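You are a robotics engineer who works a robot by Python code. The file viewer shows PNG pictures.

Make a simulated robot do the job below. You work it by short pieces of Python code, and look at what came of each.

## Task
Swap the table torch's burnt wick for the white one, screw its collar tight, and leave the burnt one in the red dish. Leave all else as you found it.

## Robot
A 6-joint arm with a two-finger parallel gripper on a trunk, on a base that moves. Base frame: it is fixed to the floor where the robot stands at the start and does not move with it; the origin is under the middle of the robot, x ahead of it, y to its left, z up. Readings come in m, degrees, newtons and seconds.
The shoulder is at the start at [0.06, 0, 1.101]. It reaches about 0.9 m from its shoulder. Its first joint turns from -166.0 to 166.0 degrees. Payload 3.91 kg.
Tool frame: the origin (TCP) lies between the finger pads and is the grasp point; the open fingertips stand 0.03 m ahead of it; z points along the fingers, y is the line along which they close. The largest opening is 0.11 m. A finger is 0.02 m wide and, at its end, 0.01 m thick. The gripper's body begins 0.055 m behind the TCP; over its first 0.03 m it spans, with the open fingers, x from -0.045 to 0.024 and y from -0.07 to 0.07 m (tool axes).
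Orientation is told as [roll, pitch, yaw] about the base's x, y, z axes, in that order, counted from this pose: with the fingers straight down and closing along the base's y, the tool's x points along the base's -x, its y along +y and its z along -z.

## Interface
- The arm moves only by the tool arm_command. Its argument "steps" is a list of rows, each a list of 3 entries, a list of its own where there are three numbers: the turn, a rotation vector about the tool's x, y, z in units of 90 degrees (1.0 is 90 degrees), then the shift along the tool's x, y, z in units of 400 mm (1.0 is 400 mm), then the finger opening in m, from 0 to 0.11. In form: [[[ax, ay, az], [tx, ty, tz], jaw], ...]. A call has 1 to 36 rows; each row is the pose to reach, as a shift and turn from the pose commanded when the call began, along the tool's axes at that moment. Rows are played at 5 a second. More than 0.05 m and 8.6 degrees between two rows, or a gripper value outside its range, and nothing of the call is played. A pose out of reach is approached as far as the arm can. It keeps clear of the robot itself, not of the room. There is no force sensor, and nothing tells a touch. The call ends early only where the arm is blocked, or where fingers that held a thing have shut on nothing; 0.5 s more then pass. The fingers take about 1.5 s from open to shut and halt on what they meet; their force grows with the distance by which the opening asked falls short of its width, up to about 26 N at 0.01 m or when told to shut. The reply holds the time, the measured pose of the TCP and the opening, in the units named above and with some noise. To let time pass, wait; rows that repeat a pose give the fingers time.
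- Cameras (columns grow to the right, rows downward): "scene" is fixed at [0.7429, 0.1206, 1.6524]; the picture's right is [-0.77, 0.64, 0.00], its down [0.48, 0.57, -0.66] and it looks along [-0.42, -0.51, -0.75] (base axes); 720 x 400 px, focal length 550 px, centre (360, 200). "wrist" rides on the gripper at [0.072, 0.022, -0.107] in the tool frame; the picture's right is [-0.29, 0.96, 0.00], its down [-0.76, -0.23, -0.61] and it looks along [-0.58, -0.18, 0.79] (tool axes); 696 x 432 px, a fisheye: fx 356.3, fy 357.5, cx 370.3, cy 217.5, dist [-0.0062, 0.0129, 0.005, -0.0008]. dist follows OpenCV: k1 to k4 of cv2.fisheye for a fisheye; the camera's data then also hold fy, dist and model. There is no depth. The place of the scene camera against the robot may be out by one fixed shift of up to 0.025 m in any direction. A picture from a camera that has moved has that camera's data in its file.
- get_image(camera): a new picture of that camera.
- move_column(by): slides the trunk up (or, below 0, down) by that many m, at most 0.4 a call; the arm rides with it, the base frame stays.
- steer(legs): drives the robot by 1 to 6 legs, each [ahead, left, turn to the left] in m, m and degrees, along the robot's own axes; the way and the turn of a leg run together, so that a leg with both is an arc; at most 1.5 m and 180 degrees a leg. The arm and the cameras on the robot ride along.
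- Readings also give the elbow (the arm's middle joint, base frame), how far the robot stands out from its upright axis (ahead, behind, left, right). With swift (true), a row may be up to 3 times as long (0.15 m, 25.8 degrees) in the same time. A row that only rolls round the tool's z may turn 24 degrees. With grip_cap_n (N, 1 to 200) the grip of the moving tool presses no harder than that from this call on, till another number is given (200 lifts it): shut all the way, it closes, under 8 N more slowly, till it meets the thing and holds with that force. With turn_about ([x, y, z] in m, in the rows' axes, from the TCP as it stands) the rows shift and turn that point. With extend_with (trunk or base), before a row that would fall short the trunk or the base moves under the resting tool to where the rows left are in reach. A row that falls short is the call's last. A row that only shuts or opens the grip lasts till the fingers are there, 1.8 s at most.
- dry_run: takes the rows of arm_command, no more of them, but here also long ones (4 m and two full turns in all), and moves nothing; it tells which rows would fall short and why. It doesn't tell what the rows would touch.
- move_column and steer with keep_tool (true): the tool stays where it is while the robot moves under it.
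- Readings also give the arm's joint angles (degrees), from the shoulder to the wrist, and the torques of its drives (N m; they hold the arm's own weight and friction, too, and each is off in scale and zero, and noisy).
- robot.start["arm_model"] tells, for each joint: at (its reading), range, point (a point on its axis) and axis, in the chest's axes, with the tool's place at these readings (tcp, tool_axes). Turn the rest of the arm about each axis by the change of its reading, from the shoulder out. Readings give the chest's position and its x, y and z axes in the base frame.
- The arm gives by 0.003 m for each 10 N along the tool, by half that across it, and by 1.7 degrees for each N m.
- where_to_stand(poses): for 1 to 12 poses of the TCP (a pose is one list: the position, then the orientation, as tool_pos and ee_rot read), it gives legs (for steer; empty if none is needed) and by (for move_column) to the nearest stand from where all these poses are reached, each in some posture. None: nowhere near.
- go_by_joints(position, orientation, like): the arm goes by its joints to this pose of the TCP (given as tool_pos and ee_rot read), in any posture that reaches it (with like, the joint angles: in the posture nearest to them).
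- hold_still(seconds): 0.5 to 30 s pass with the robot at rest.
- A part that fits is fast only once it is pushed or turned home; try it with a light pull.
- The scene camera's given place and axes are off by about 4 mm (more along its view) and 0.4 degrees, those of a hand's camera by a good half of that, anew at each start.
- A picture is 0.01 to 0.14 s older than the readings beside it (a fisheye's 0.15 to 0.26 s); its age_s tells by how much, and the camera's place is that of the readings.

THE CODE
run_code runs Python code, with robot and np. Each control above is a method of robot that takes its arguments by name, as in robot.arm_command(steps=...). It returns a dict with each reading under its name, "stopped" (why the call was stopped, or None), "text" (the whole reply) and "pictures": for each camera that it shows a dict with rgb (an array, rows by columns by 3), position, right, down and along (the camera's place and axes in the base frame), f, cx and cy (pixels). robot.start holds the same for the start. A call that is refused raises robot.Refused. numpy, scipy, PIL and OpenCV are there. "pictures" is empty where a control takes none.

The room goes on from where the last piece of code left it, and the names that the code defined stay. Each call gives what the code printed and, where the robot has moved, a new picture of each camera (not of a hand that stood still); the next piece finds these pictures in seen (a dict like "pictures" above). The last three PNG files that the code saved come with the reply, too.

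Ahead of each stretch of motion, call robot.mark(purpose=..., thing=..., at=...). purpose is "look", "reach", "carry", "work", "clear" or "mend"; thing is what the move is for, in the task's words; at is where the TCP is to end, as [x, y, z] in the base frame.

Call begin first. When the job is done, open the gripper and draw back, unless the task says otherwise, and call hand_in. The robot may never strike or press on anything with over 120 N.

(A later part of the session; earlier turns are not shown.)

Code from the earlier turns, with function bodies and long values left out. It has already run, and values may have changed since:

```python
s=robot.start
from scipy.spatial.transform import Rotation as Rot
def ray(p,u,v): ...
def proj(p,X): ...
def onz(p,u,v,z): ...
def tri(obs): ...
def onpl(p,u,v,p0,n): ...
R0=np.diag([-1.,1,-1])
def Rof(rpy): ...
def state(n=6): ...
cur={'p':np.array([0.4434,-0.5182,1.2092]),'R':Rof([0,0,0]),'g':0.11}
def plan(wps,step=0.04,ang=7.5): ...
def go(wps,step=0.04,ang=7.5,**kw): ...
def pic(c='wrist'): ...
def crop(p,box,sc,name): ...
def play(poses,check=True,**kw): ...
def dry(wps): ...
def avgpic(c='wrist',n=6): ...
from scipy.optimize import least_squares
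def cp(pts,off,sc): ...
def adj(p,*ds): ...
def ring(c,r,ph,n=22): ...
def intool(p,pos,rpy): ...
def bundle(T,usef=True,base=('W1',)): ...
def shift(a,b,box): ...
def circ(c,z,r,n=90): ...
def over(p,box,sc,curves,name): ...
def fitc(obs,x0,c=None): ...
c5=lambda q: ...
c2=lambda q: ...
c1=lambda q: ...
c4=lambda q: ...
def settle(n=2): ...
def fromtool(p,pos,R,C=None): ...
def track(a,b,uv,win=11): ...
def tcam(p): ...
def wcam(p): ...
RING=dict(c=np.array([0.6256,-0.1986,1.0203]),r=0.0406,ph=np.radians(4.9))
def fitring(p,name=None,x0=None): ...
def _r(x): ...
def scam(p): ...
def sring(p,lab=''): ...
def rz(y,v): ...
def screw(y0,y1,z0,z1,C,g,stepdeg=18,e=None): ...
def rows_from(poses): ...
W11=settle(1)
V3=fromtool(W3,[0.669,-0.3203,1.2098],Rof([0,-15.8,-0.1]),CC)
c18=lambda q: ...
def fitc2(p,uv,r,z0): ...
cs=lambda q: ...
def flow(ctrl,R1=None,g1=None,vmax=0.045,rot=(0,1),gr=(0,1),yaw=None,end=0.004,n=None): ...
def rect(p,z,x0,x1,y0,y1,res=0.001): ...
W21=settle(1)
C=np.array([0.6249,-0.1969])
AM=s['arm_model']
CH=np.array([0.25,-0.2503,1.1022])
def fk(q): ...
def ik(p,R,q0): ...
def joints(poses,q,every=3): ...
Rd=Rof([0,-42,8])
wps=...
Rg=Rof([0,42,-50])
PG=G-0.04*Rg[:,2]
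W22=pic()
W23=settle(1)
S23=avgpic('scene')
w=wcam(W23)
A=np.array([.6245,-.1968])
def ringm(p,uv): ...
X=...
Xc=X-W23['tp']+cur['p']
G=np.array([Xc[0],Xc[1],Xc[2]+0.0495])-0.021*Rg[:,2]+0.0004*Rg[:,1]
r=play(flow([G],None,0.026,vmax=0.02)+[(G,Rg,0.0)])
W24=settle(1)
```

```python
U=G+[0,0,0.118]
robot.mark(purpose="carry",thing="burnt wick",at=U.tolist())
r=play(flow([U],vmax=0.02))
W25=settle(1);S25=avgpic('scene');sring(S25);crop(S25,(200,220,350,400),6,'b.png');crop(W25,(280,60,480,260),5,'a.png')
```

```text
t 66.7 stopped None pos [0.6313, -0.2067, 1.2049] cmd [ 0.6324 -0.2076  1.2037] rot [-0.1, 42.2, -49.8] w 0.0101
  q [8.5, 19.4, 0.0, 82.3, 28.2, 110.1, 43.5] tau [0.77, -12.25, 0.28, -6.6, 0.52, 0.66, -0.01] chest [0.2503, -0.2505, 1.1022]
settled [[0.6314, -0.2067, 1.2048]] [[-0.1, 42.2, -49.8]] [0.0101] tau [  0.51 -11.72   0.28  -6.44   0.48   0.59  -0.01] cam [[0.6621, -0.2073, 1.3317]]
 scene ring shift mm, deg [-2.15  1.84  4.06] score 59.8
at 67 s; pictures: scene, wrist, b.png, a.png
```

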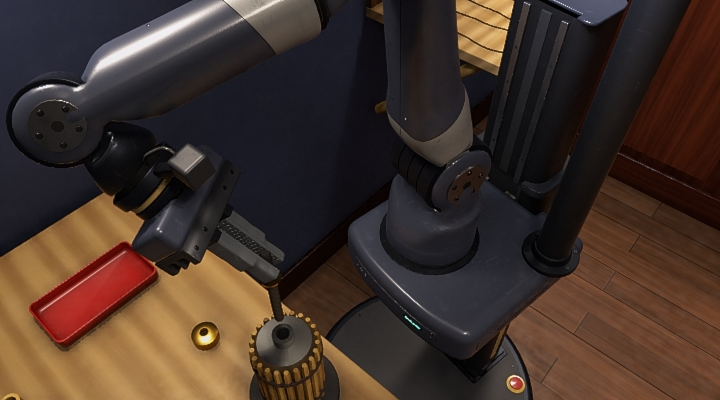

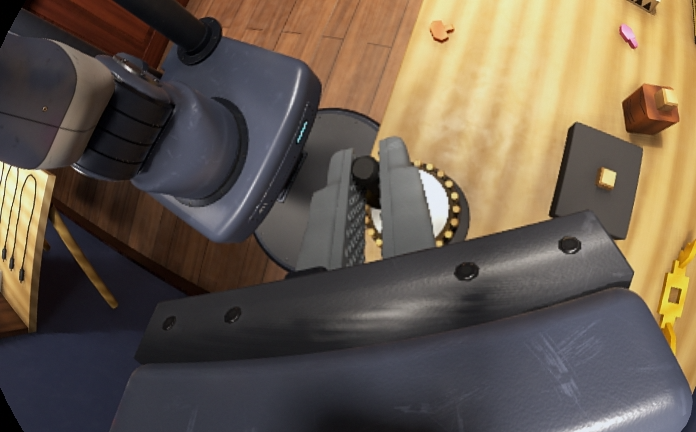

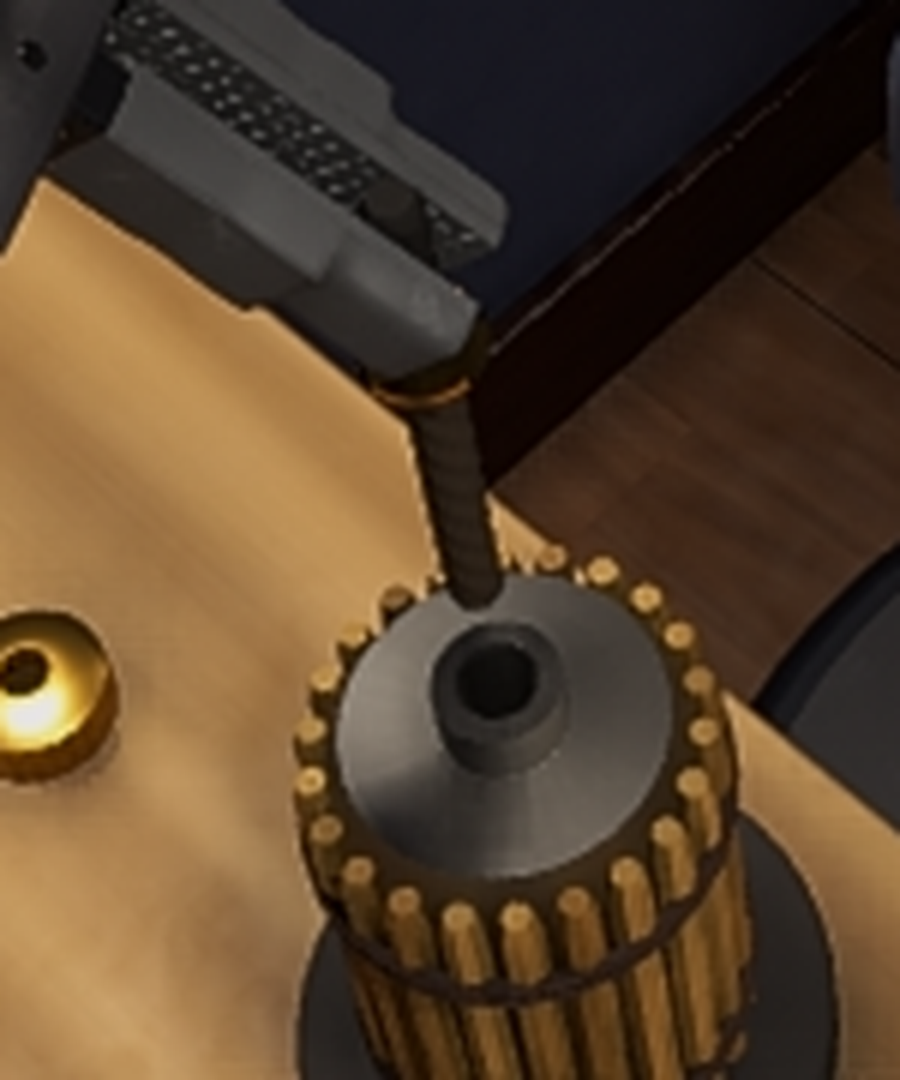

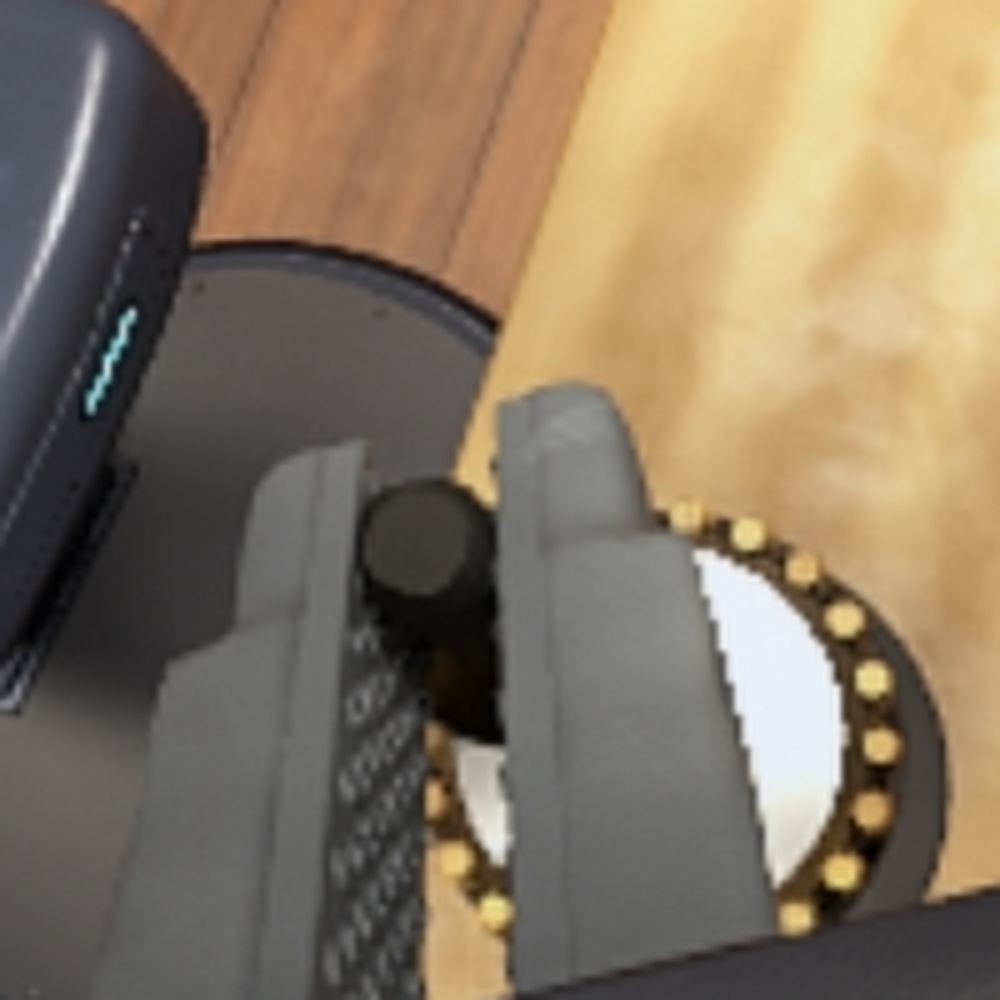

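```python
s_=scam(S25);A2=RING['c'][:2]+[-.00212,.00186]
def onaxis(p,u,v,A):
    o,d=ray(p,u,v);t=((A-o[:2])@d[:2])/(d[:2]@d[:2]);return o+t*d
print('end',onaxis(s_,279.5,317.8,A2),'flange',onaxis(s_,200+428/6,220+355/6,A2),'neck',onaxis(s_,200+496/6,220+680/6,A2))
Rd=Rof([0,-42,9]);GP=np.array([0.735,-0.5435,0.884]);D=GP-0.021*Rd[:,2]
ps=flow([[0.70,-0.42,1.19],[D[0],D[1],1.0],D],Rd,rot=(0.03,0.85))
dt=Rg.T@[0,0,-1]
print(len(ps),[np.round(p+0.021*R[:,2]+0.11*R@dt,3).tolist() for p,R,g in ps]);joints(ps,np.array(r['joint angles']))
robot.mark(purpose="carry",thing="burnt wick",at=D.tolist())
r=play(ps)
W26=settle(1);S26=avgpic('scene');crop(S26,(10,190,230,370),5,'b.png');crop(W26,(200,80,540,340),3,'a.png')
```

```text
end [ 0.6232 -0.1966  1.0787] flange [ 0.623  -0.1965  1.1591] neck [ 0.6235 -0.1967  1.0415]
18 [[0.627, -0.208, 1.077], [0.641, -0.233, 1.075], [0.666, -0.271, 1.071], [0.69, -0.308, 1.068], [0.714, -0.343, 1.065], [0.737, -0.377, 1.061], [0.759, -0.408, 1.055], [0.779, -0.437, 1.048], [0.797, -0.462, 1.037], [0.811, -0.482, 1.022], [0.822, -0.496, 1.005], [0.831, -0.507, 0.987], [0.838, -0.514, 0.968], [0.842, -0.518, 0.946], [0.843, -0.524, 0.912], [0.843, -0.526, 0.889], [0.843, -0.526, 0.877], [0.843, -0.526, 0.873]]
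0 [ 0.636 -0.219  1.203] [ 10.  20.   0.  82.  27. 110.  42.] wrist [ 0.724 -0.324  1.355]
3 [ 0.663 -0.306  1.191] [ 18.  20.  -0.  78.  16. 103.  20.] wrist [ 0.717 -0.38   1.375]
6 [ 0.691 -0.402  1.161] [27. 21.  0. 80. 11. 85. -5.] wrist [ 0.69  -0.445  1.362]
9 [ 0.71  -0.481  1.098] [ 37.  24.   0.  88.  19.  59. -36.] wrist [ 0.647 -0.505  1.292]
12 [ 0.718 -0.528  1.006] [ 46.  35.  -0.  97.  53.  38. -91.] wrist [ 0.597 -0.547  1.17 ]
15 [ 0.721 -0.545  0.916] [  49.   49.    0.   97.   78.   35. -125.] wrist [ 0.586 -0.567  1.069]
17 [ 0.721 -0.546  0.9  ] [  49.   52.   -0.   96.   80.   35. -128.] wrist [ 0.586 -0.567  1.052]
t 71.1 stopped None pos [0.7216, -0.5473, 0.8984] cmd [ 0.7211 -0.5457  0.8996] rot [0.1, -41.8, 8.9] w 0.01
  q [48.8, 51.3, 0.0, 96.4, 80.1, 34.9, -127.8] tau [0.7, -18.69, 0.26, -3.34, 0.28, 0.45, 0.02] chest [0.2509, -0.2528, 1.1011]
settled [[0.7214, -0.5472, 0.8986]] [[0.2, -41.7, 8.9]] [0.01] tau [  0.35 -18.71   0.29  -3.57   0.29   0.54   0.02] cam [[0.595, -0.5436, 0.9307]]
at 72 s; pictures: scene, wrist, b.png, a.png
```

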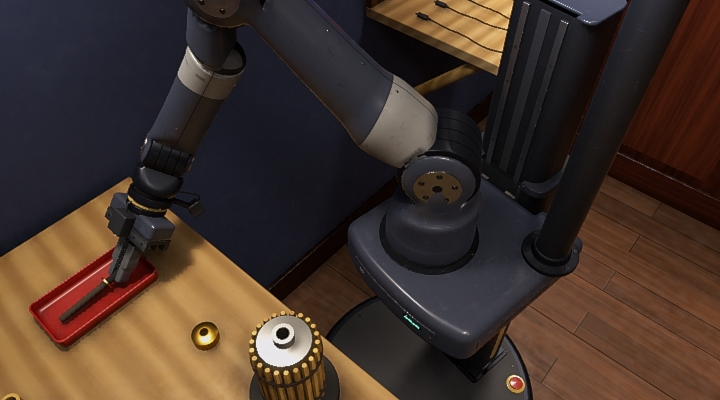

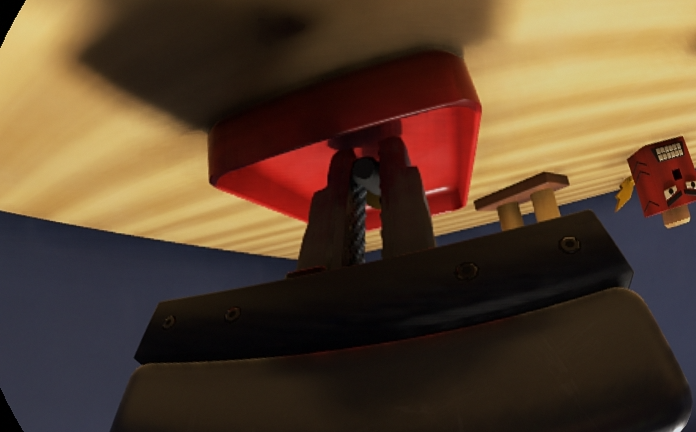

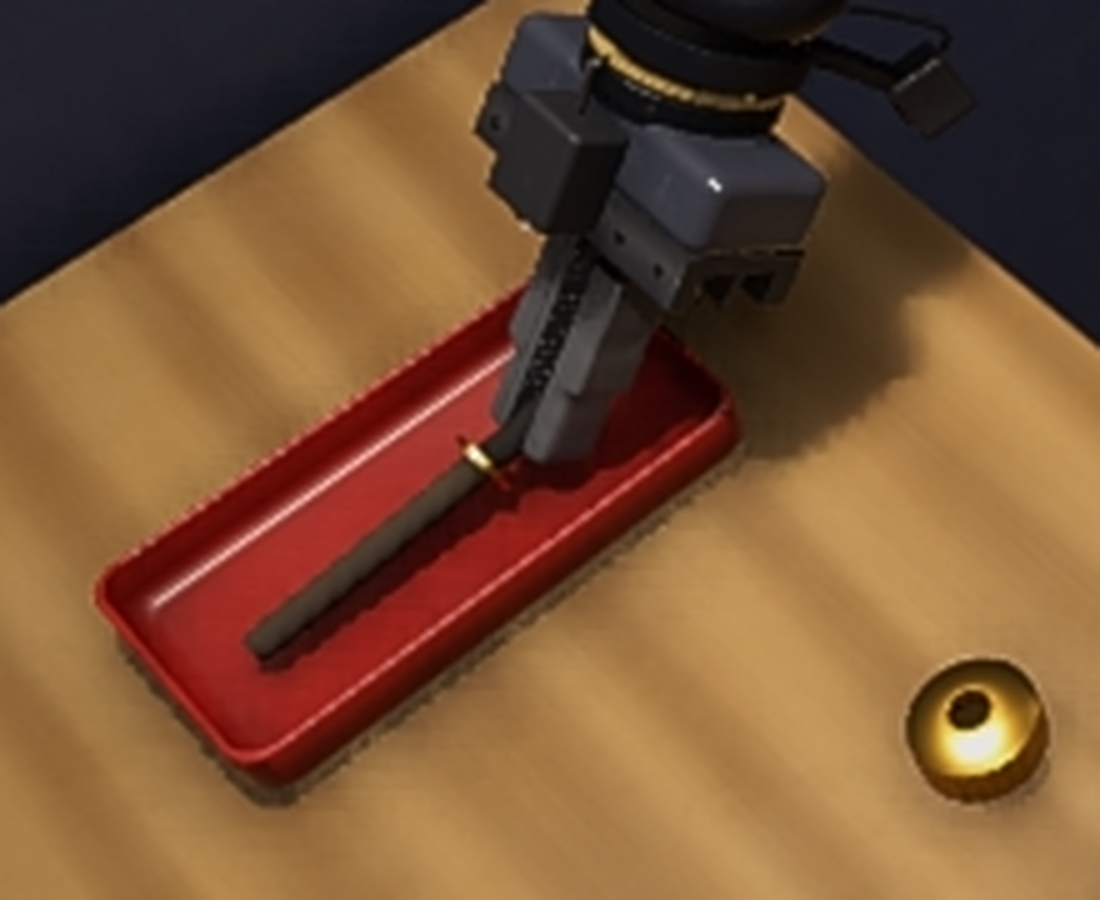

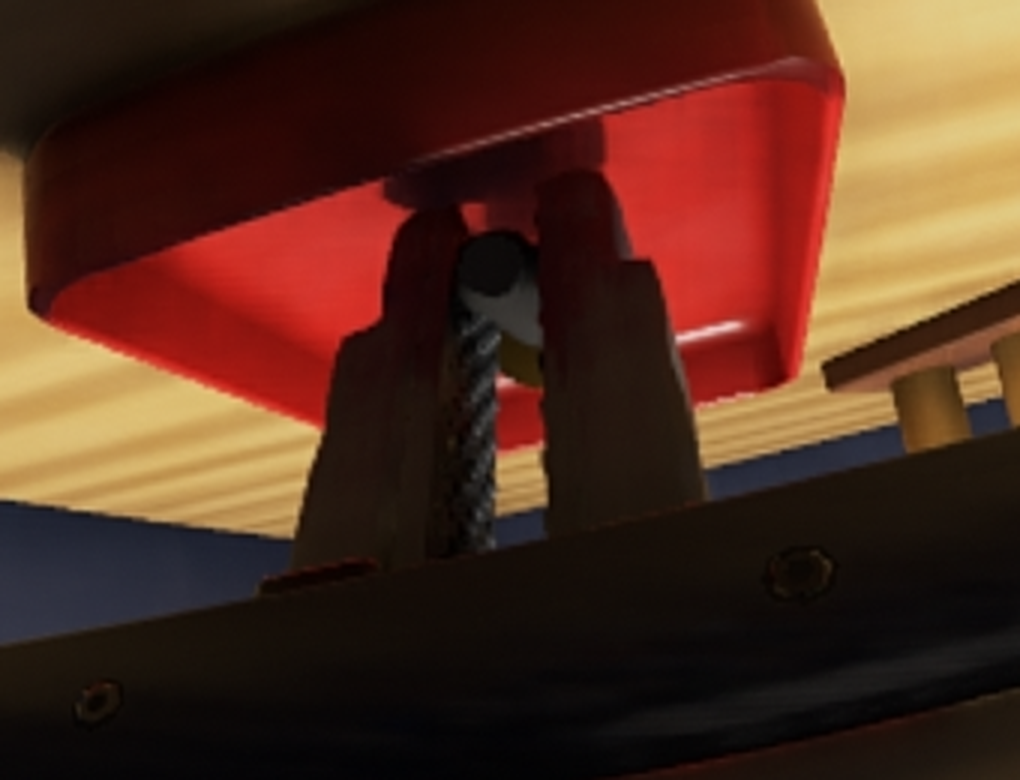

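```python
D2=D+[0,0,-0.005]
robot.mark(purpose="carry",thing="burnt wick",at=D2.tolist())
r=go([(D2,None,None)],step=0.003)
robot.mark(purpose="clear",thing="burnt wick",at=D2.tolist())
r=play([(D2,Rd,0.034)])
S27=avgpic('scene');crop(S27,(10,190,230,370),5,'b.png')
WW=np.array([0.9633,-0.4072,0.9995])
for pit in(0,-8,-12,-16,-20):
    Rw=Rof([0,pit,-10]);Gw=WW+[0,0,-0.018]-0.018*Rw[:,2];Tt=np.array([*C,1.067])-0.018*Rw[:,2]
    wps=[(D+[0.03,0.02,0.12],Rof([0,-30,0]),None,0.2),(Gw+[0,0,0.06],Rw,None,0.1),(Gw,Rw,None,0.1),(Gw+[0,0,0.11],Rw,None,0.1),(Tt+[0,0,0.115],Rw,None,0.05),(Tt,Rw,None,0.05)]
    print(pit);dry(wps);print(ik(Gw+[0,0,.11],Rw,np.array([13,50,0,40,0,70,0.])).round(0),ik(Tt+[0,0,.115],Rw,np.array([-10,0,0,100,0,70,0.])).round(0))
```

```text
t 72.5 stopped None pos [0.7207, -0.5462, 0.8939] cmd [ 0.7211 -0.5457  0.8946] rot [0.3, -42.4, 9.0] w 0.01
  q [49.1, 52.3, 0.0, 96.3, 81.7, 35.5, -129.9] tau [0.72, -17.29, 0.29, -3.7, 0.3, 0.23, 0.03] chest [0.2506, -0.2527, 1.1011]
t 73.2 stopped None pos [0.7207, -0.5459, 0.8936] cmd [ 0.7211 -0.5457  0.8946] rot [0.4, -41.6, 9.0] w 0.0342
  q [48.8, 52.1, 0.0, 96.2, 80.4, 35.0, -128.5] tau [0.3, -18.72, 0.2, -3.61, 0.23, 0.45, 0.06] chest [0.2508, -0.2528, 1.101]
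0
would fall short: row 10 (row 10: joint 3 at its end (1 is at the shoulder); short by 0.01 m and 0.0 degrees; another posture of the arm reaches the last pose; with extend_with the robot looks for a place from which the rows are in reach)
[ 13.  77.   0. -10.  -0. 112.  -3.] [-10.   3.  -0.  93.  -0.  84.  20.]
-8
every row is in reach
[14. 61.  0. 23.  1. 88. -4.] [-12.  -2.  -0.  97.  -3.  77.  22.]
-12
every row is in reach
[14. 57.  0. 31.  1. 80. -4.] [-13.  -4.   0. 100.  -5.  73.  24.]
-16
every row is in reach
[14. 54.  0. 38.  1. 73. -4.] [-14.  -6.   0. 102.  -7.  70.  26.]
-20
every row is in reach
[14. 51. -0. 44.  1. 66. -4.] [-16.  -8.  -0. 105.  -9.  66.  28.]
at 73 s; pictures: scene, wrist, b.png
```

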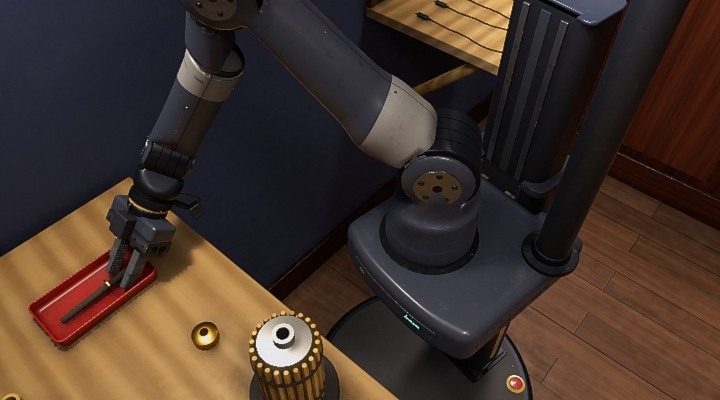

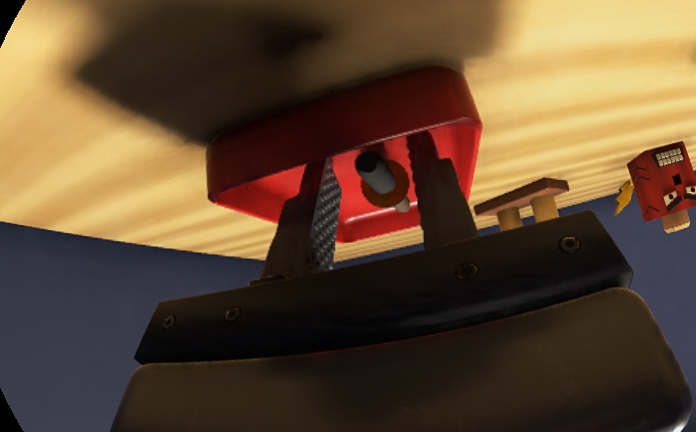

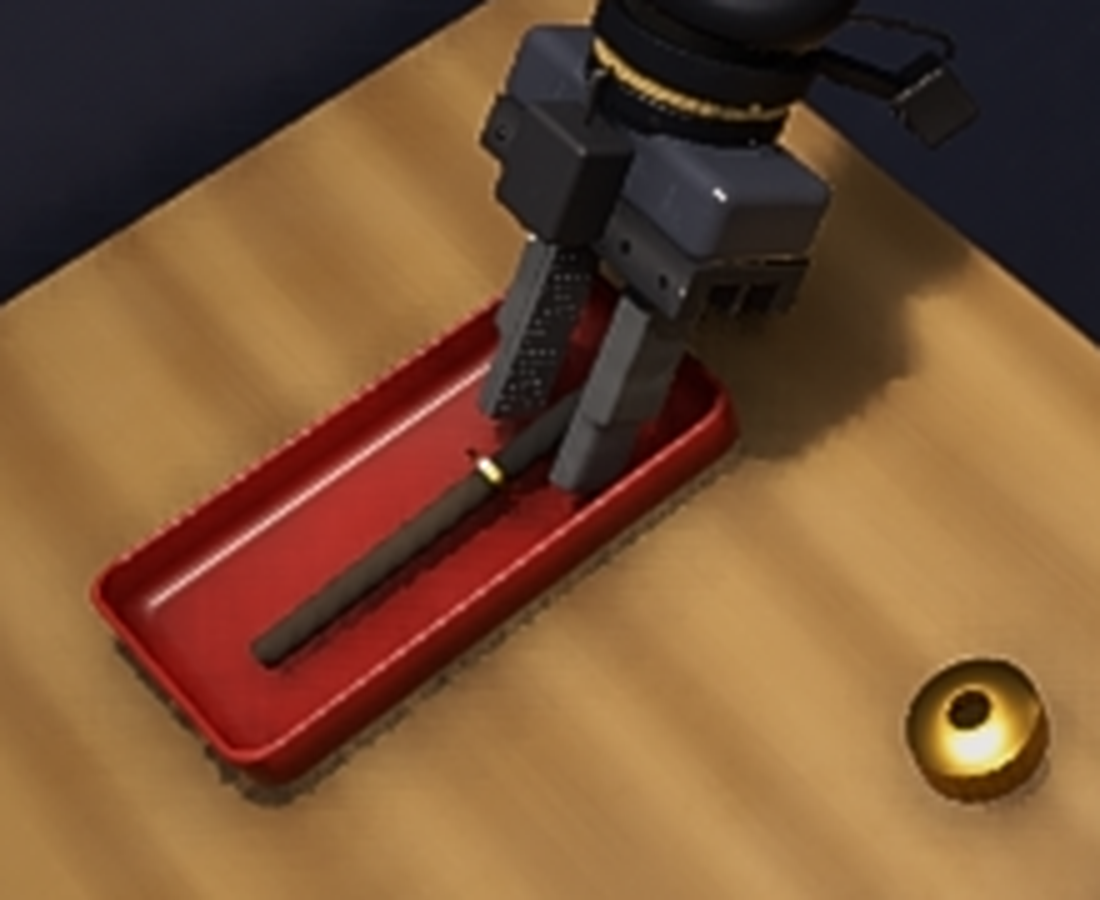

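```python
Rw=Rof([0,-15,-10]);Gw=WW+[0,0,-0.018]-0.018*Rw[:,2];PW=Gw+[0,0,0.052]
robot.mark(purpose="reach",thing="white wick",at=PW.tolist())
r=play(flow([D2+[-0.005,0,0.07],[0.82,-0.47,1.08],PW],Rw,0.036,rot=(0.1,0.95)))
W28=settle(1);S28=avgpic('scene');crop(S28,(0,190,230,400),5,'b.png')
w=wcam(W28);over(w,(290,20,460,200),6,[circ(WW,0.957,.0125),circ(WW,0.9995,.005),circ([.9325,-.3802],0.9533,.0125)],'a.png')
```

```text
t 76.0 stopped None pos [0.9589, -0.4037, 1.0514] cmd [ 0.9587 -0.4064  1.0509] rot [0.2, -14.8, -10.0] w 0.037
  q [13.7, 56.1, 0.0, 42.6, 1.3, 66.5, -4.1] tau [0.63, -23.85, 0.32, -7.11, 0.0, -0.32, -0.03] chest [0.2501, -0.2513, 1.1013]
settled [[0.9588, -0.404, 1.0515]] [[0.3, -14.9, -10.0]] [0.037] tau [  0.6  -23.76   0.26  -7.16   0.01  -0.27  -0.01] cam [[0.8673, -0.3689, 1.1355]]
at 77 s; pictures: scene, wrist, b.png, a.png
```

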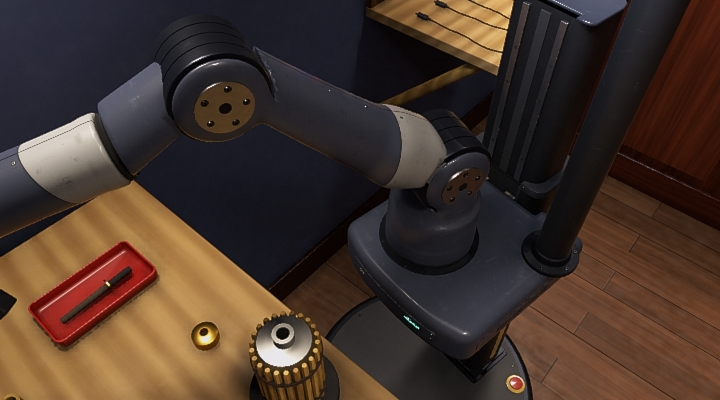

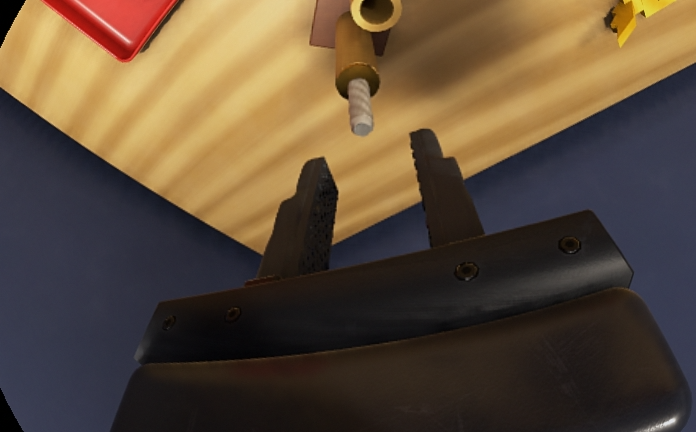

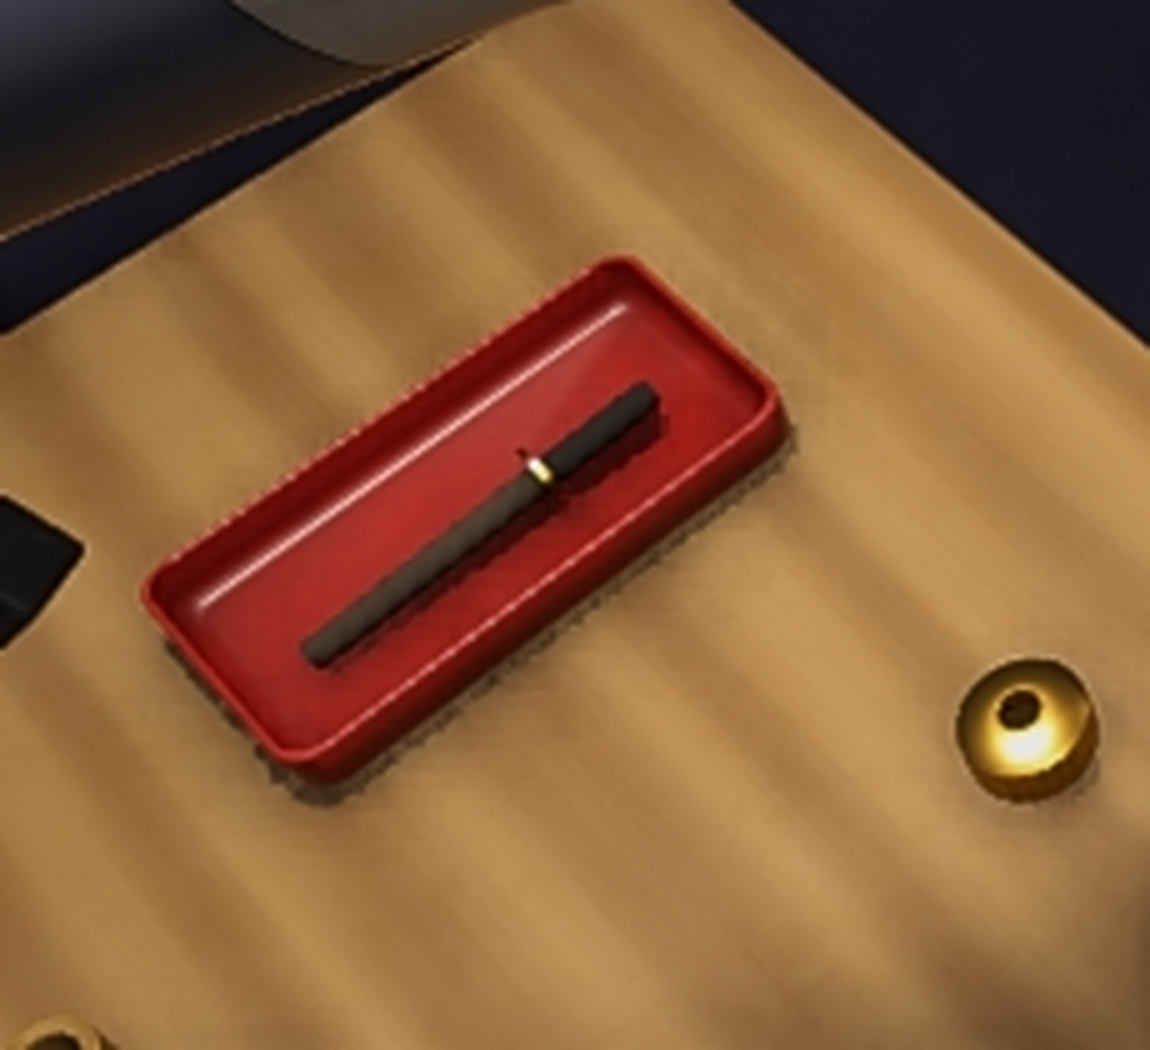

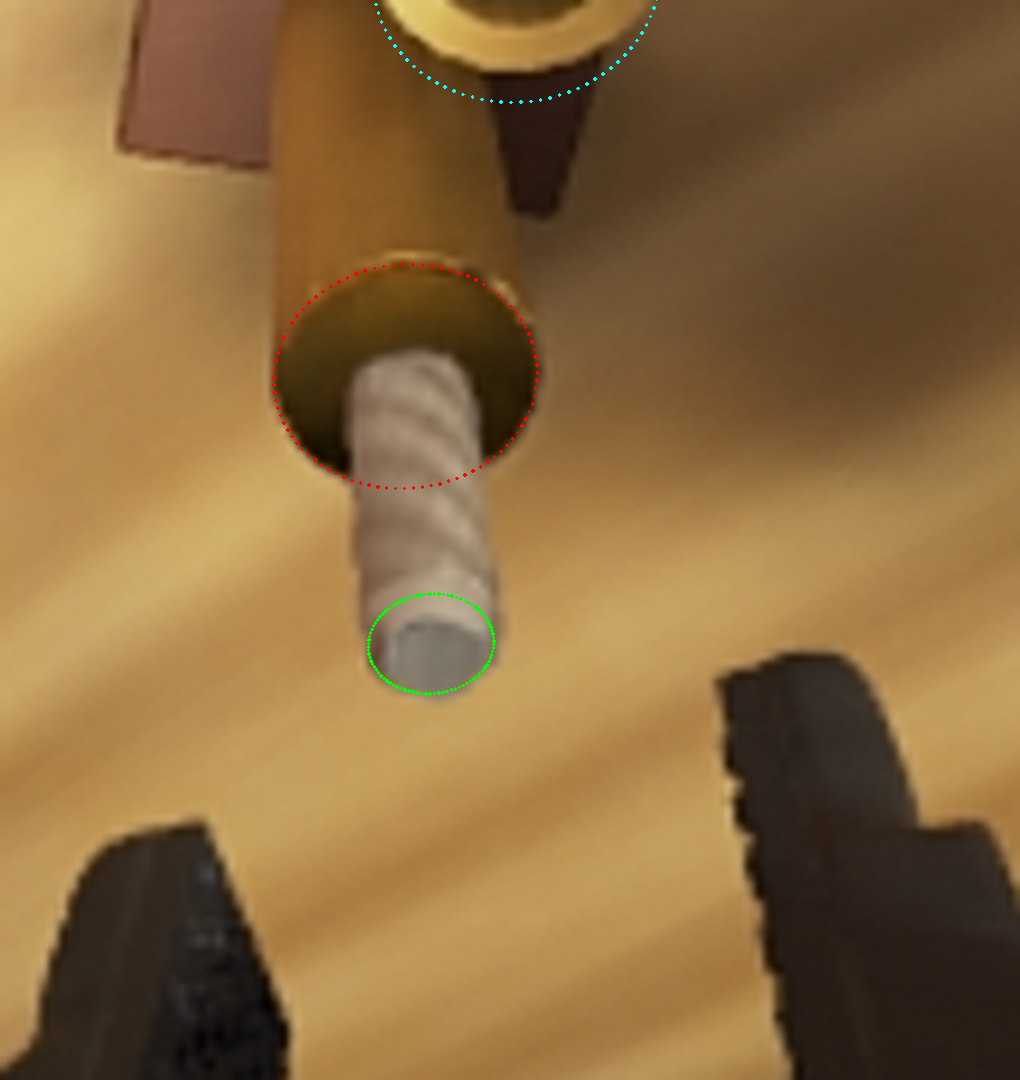

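```python
c28=lambda q:cp(q,(290,20),6)
Xt,e=tri([(V3,358,227.5),(wcam(W11),10,249)]+[(w,*c28([(437,658)])[0])]*6);print(Xt,e[:3])
Xf,e=tri([(V3,357,205.3),(wcam(W11),31,225)]+[(w,*c28([(408,378)])[0])]*6);print(Xf,e[:3])
off=cur['p']-W28['tp']
Gw=(Xt*0.57+Xf*0.43)+off-0.018*Rw[:,2]+0.0004*Rw[:,1]+0.0005*Rw[:,0];print(Gw)
robot.mark(purpose="reach",thing="white wick",at=Gw.tolist())
r=play(flow([Gw],None,0.026,vmax=0.02))
W29=settle(1);w9=wcam(W29)
tc=tcam(W29);dw=Rw.T@[0,0,-1]
def tcirc(c,d,r):
    a=np.linspace(0,2*np.pi,60);e1=np.cross(d,[0,1,0]);e1/=np.linalg.norm(e1);e2=np.cross(d,e1)
    return np.array(c)+r*(np.outer(np.cos(a),e1)+np.outer(np.sin(a),e2))
g0=np.array([-.0005,-.0004,.018])
over(tc,(290,60,460,240),6,[tcirc(g0+.025*dw,dw,.0125),tcirc(g0-.019*dw,dw,.004)],'a.png')
```

```text
[ 0.9655 -0.4078  0.9983] [array([1.8, 0.9]), array([-0.7, -2.2]), array([-0.1, -0. ])]
[ 0.9615 -0.4063  0.9601] [array([1.5, 0.3]), array([-0.7, -1.5]), array([-0.1,  0.1])]
[ 0.9587 -0.4083  0.9986]
t 78.2 stopped None pos [0.9593, -0.4063, 0.9982] cmd [ 0.9587 -0.4083  0.9986] rot [0.2, -14.7, -10.0] w 0.0249
  q [13.8, 59.4, 0.0, 45.5, 1.4, 60.5, -4.4] tau [0.82, -24.18, 0.22, -6.91, 0.02, -0.33, -0.04] chest [0.2501, -0.2513, 1.1013]
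settled [[0.9593, -0.4064, 0.9984]] [[0.2, -14.7, -10.0]] [0.0249] tau [  0.47 -23.85   0.26  -7.19   0.    -0.21  -0.02] cam [[0.8698, -0.3702, 1.0821]]
at 79 s; pictures: scene, wrist, a.png
```

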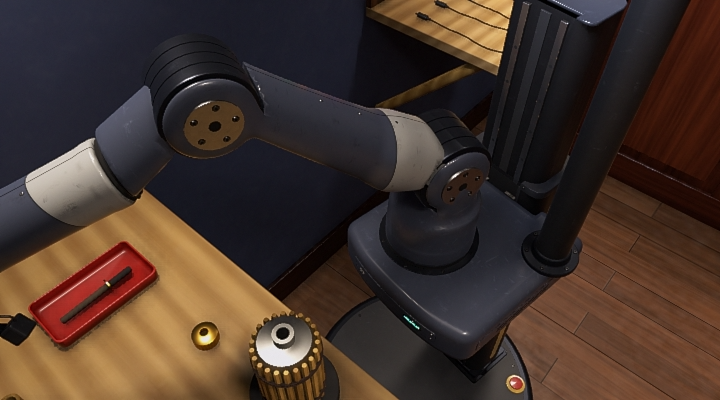

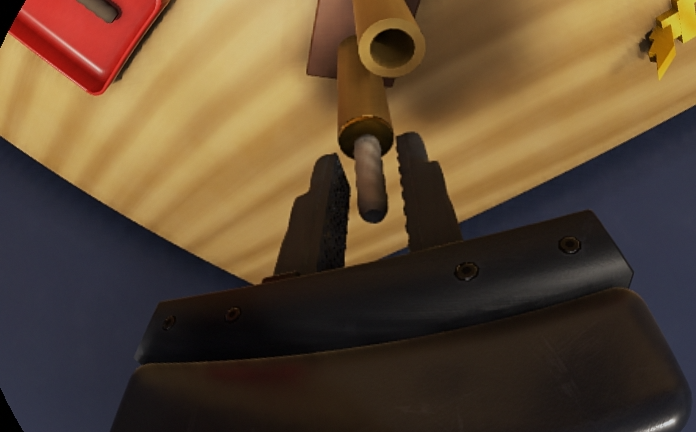

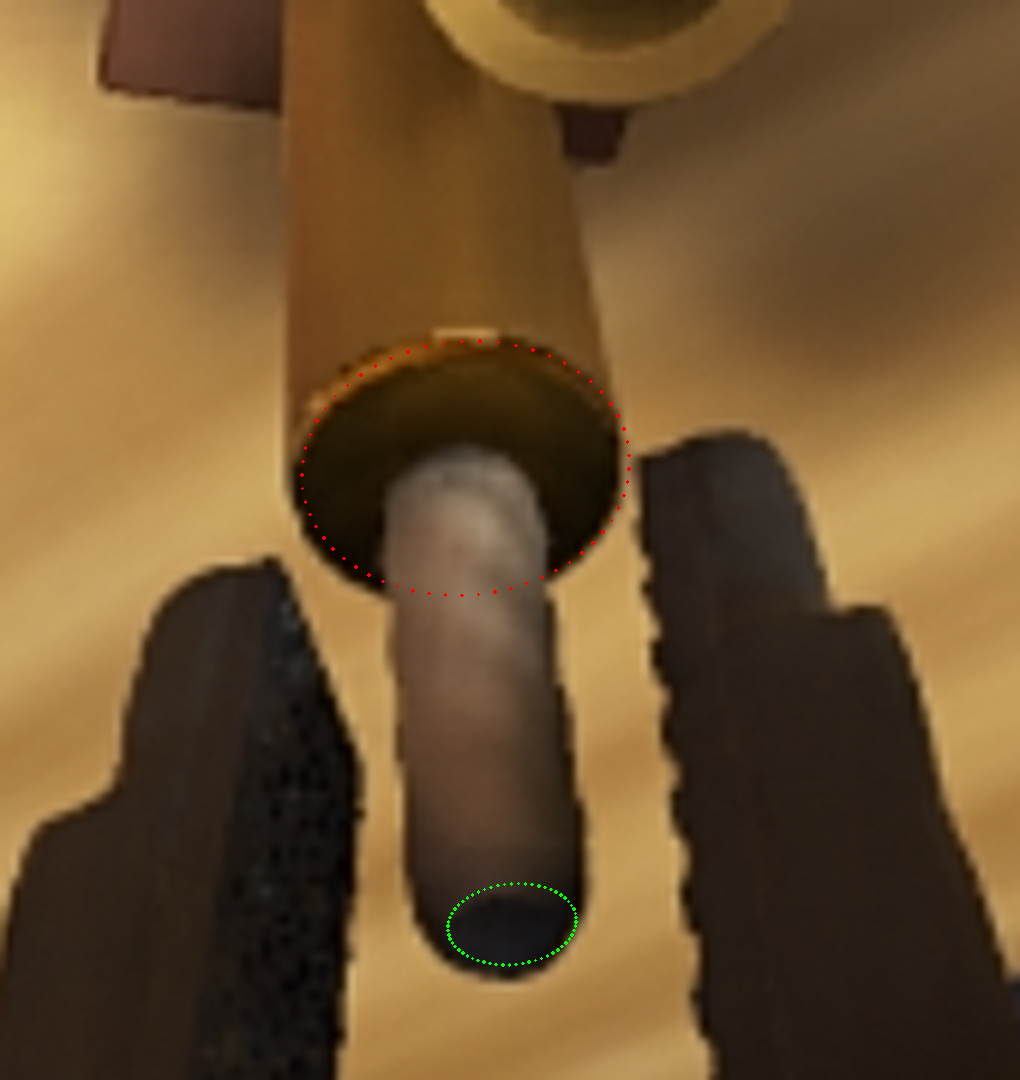

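```python
Gw2=Gw-0.0007*Rw[:,1]
robot.mark(purpose="reach",thing="white wick",at=Gw2.tolist())
r=play([(Gw2,Rw,0.02),(Gw2,Rw,0.0)])
Uw=Gw2+[0,0,0.105]
robot.mark(purpose="carry",thing="white wick",at=Uw.tolist())
r=play(flow([Uw],vmax=0.018))
W30=settle(1);tc=tcam(W30)
over(tc,(290,0,460,240),5,[tcirc(g0+.025*dw,dw,.0125),tcirc(g0-.019*dw,dw,.004),tcirc(g0+.106*dw,dw,.005)],'a.png')
```

```text
t 79.7 stopped None pos [0.9589, -0.406, 0.9971] cmd [ 0.9586 -0.409   0.9986] rot [-0.1, -15.0, -9.9] w 0.0106
  q [13.8, 59.1, 0.0, 46.1, 1.1, 59.8, -4.4] tau [0.49, -23.88, 0.34, -7.25, -0.02, -0.26, -0.01] chest [0.2501, -0.2513, 1.1013]
t 81.8 stopped None pos [0.9586, -0.4079, 1.1025] cmd [ 0.9586 -0.409   1.1036] rot [-0.2, -15.0, -9.9] w 0.0106
  q [13.9, 54.4, 0.0, 36.5, 1.0, 74.1, -4.1] tau [0.66, -22.51, 0.34, -7.85, -0.01, -0.19, -0.02] chest [0.25, -0.2513, 1.1013]
settled [[0.9586, -0.408, 1.1021]] [[-0.1, -15.0, -9.9]] [0.0106] tau [  0.48 -23.45   0.31  -7.61   0.    -0.24   0.  ] cam [[0.8696, -0.3708, 1.1882]]
at 82 s; pictures: scene, wrist, a.png
```

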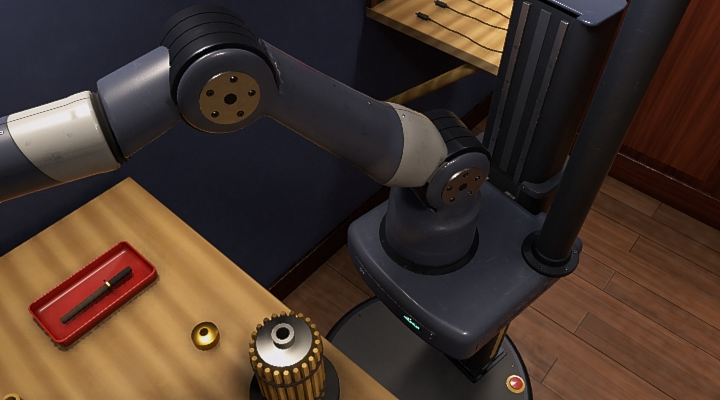

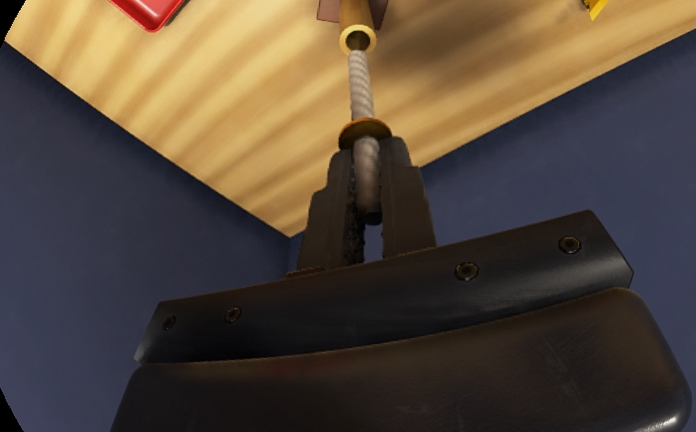

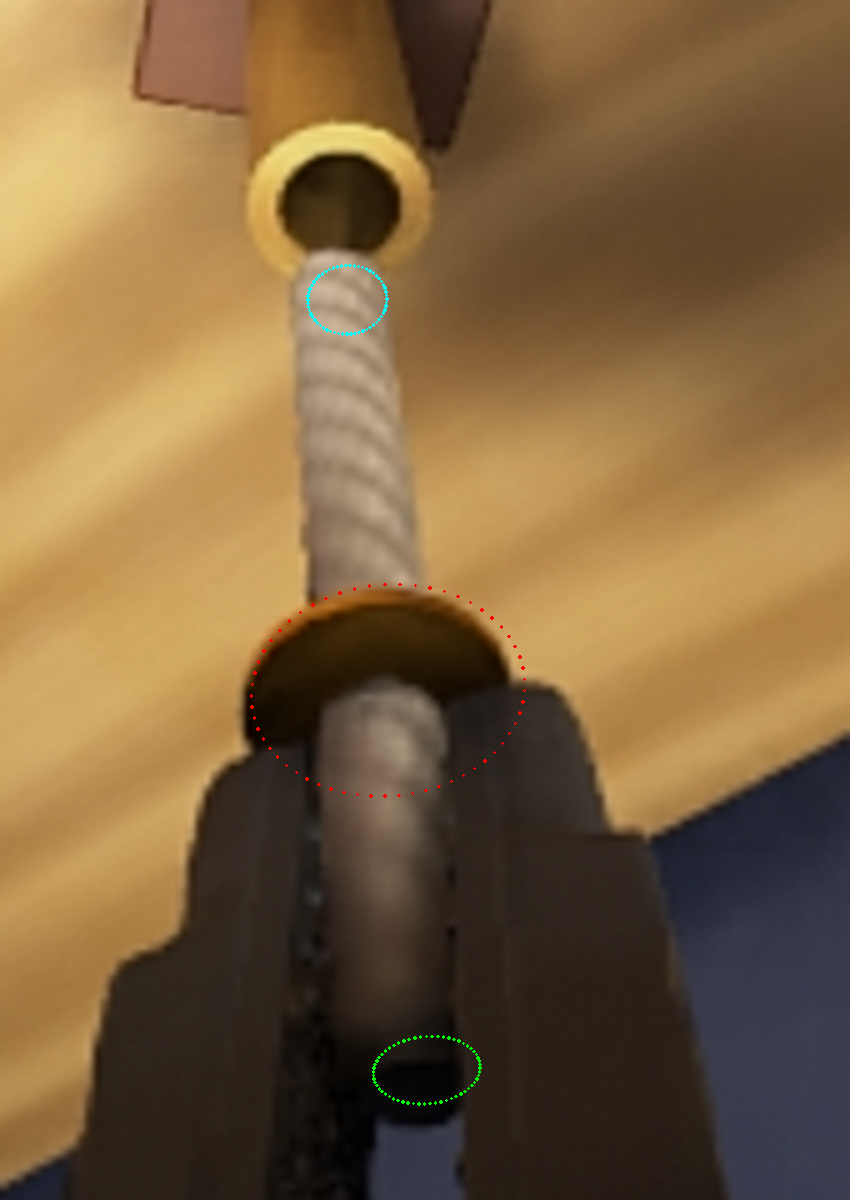

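```python
Tt=np.array([0.6255,-0.198,1.0415+0.106+0.014])-Rw@np.array([-.0015,-.0012,.018])
robot.mark(purpose="carry",thing="white wick",at=Tt.tolist())
r=play(flow([[0.82,-0.32,1.185],Tt]))
W31=settle(1);S31=avgpic('scene');tc=tcam(W31)
over(tc,(300,0,430,140),8,[tcirc(g0+.106*dw,dw,.005)],'a.png');crop(S31,(245,275,330,375),10,'b.png')
```

```text
t 85.4 stopped None pos [0.6195, -0.1943, 1.1794] cmd [ 0.6197 -0.1958  1.1785] rot [0.0, -14.9, -10.0] w 0.0106
  q [-13.9, -4.9, 0.0, 104.2, -6.3, 67.2, 25.7] tau [0.88, -4.28, 0.27, -7.63, -0.07, -0.24, -0.04] chest [0.2498, -0.2518, 1.1009]
settled [[0.6193, -0.1939, 1.1796]] [[0.0, -14.9, -10.0]] [0.0106] tau [ 0.52 -4.47  0.21 -7.43 -0.14 -0.22 -0.02] cam [[0.5273, -0.1576, 1.2642]]
at 86 s; pictures: scene, wrist, a.png, b.png
```

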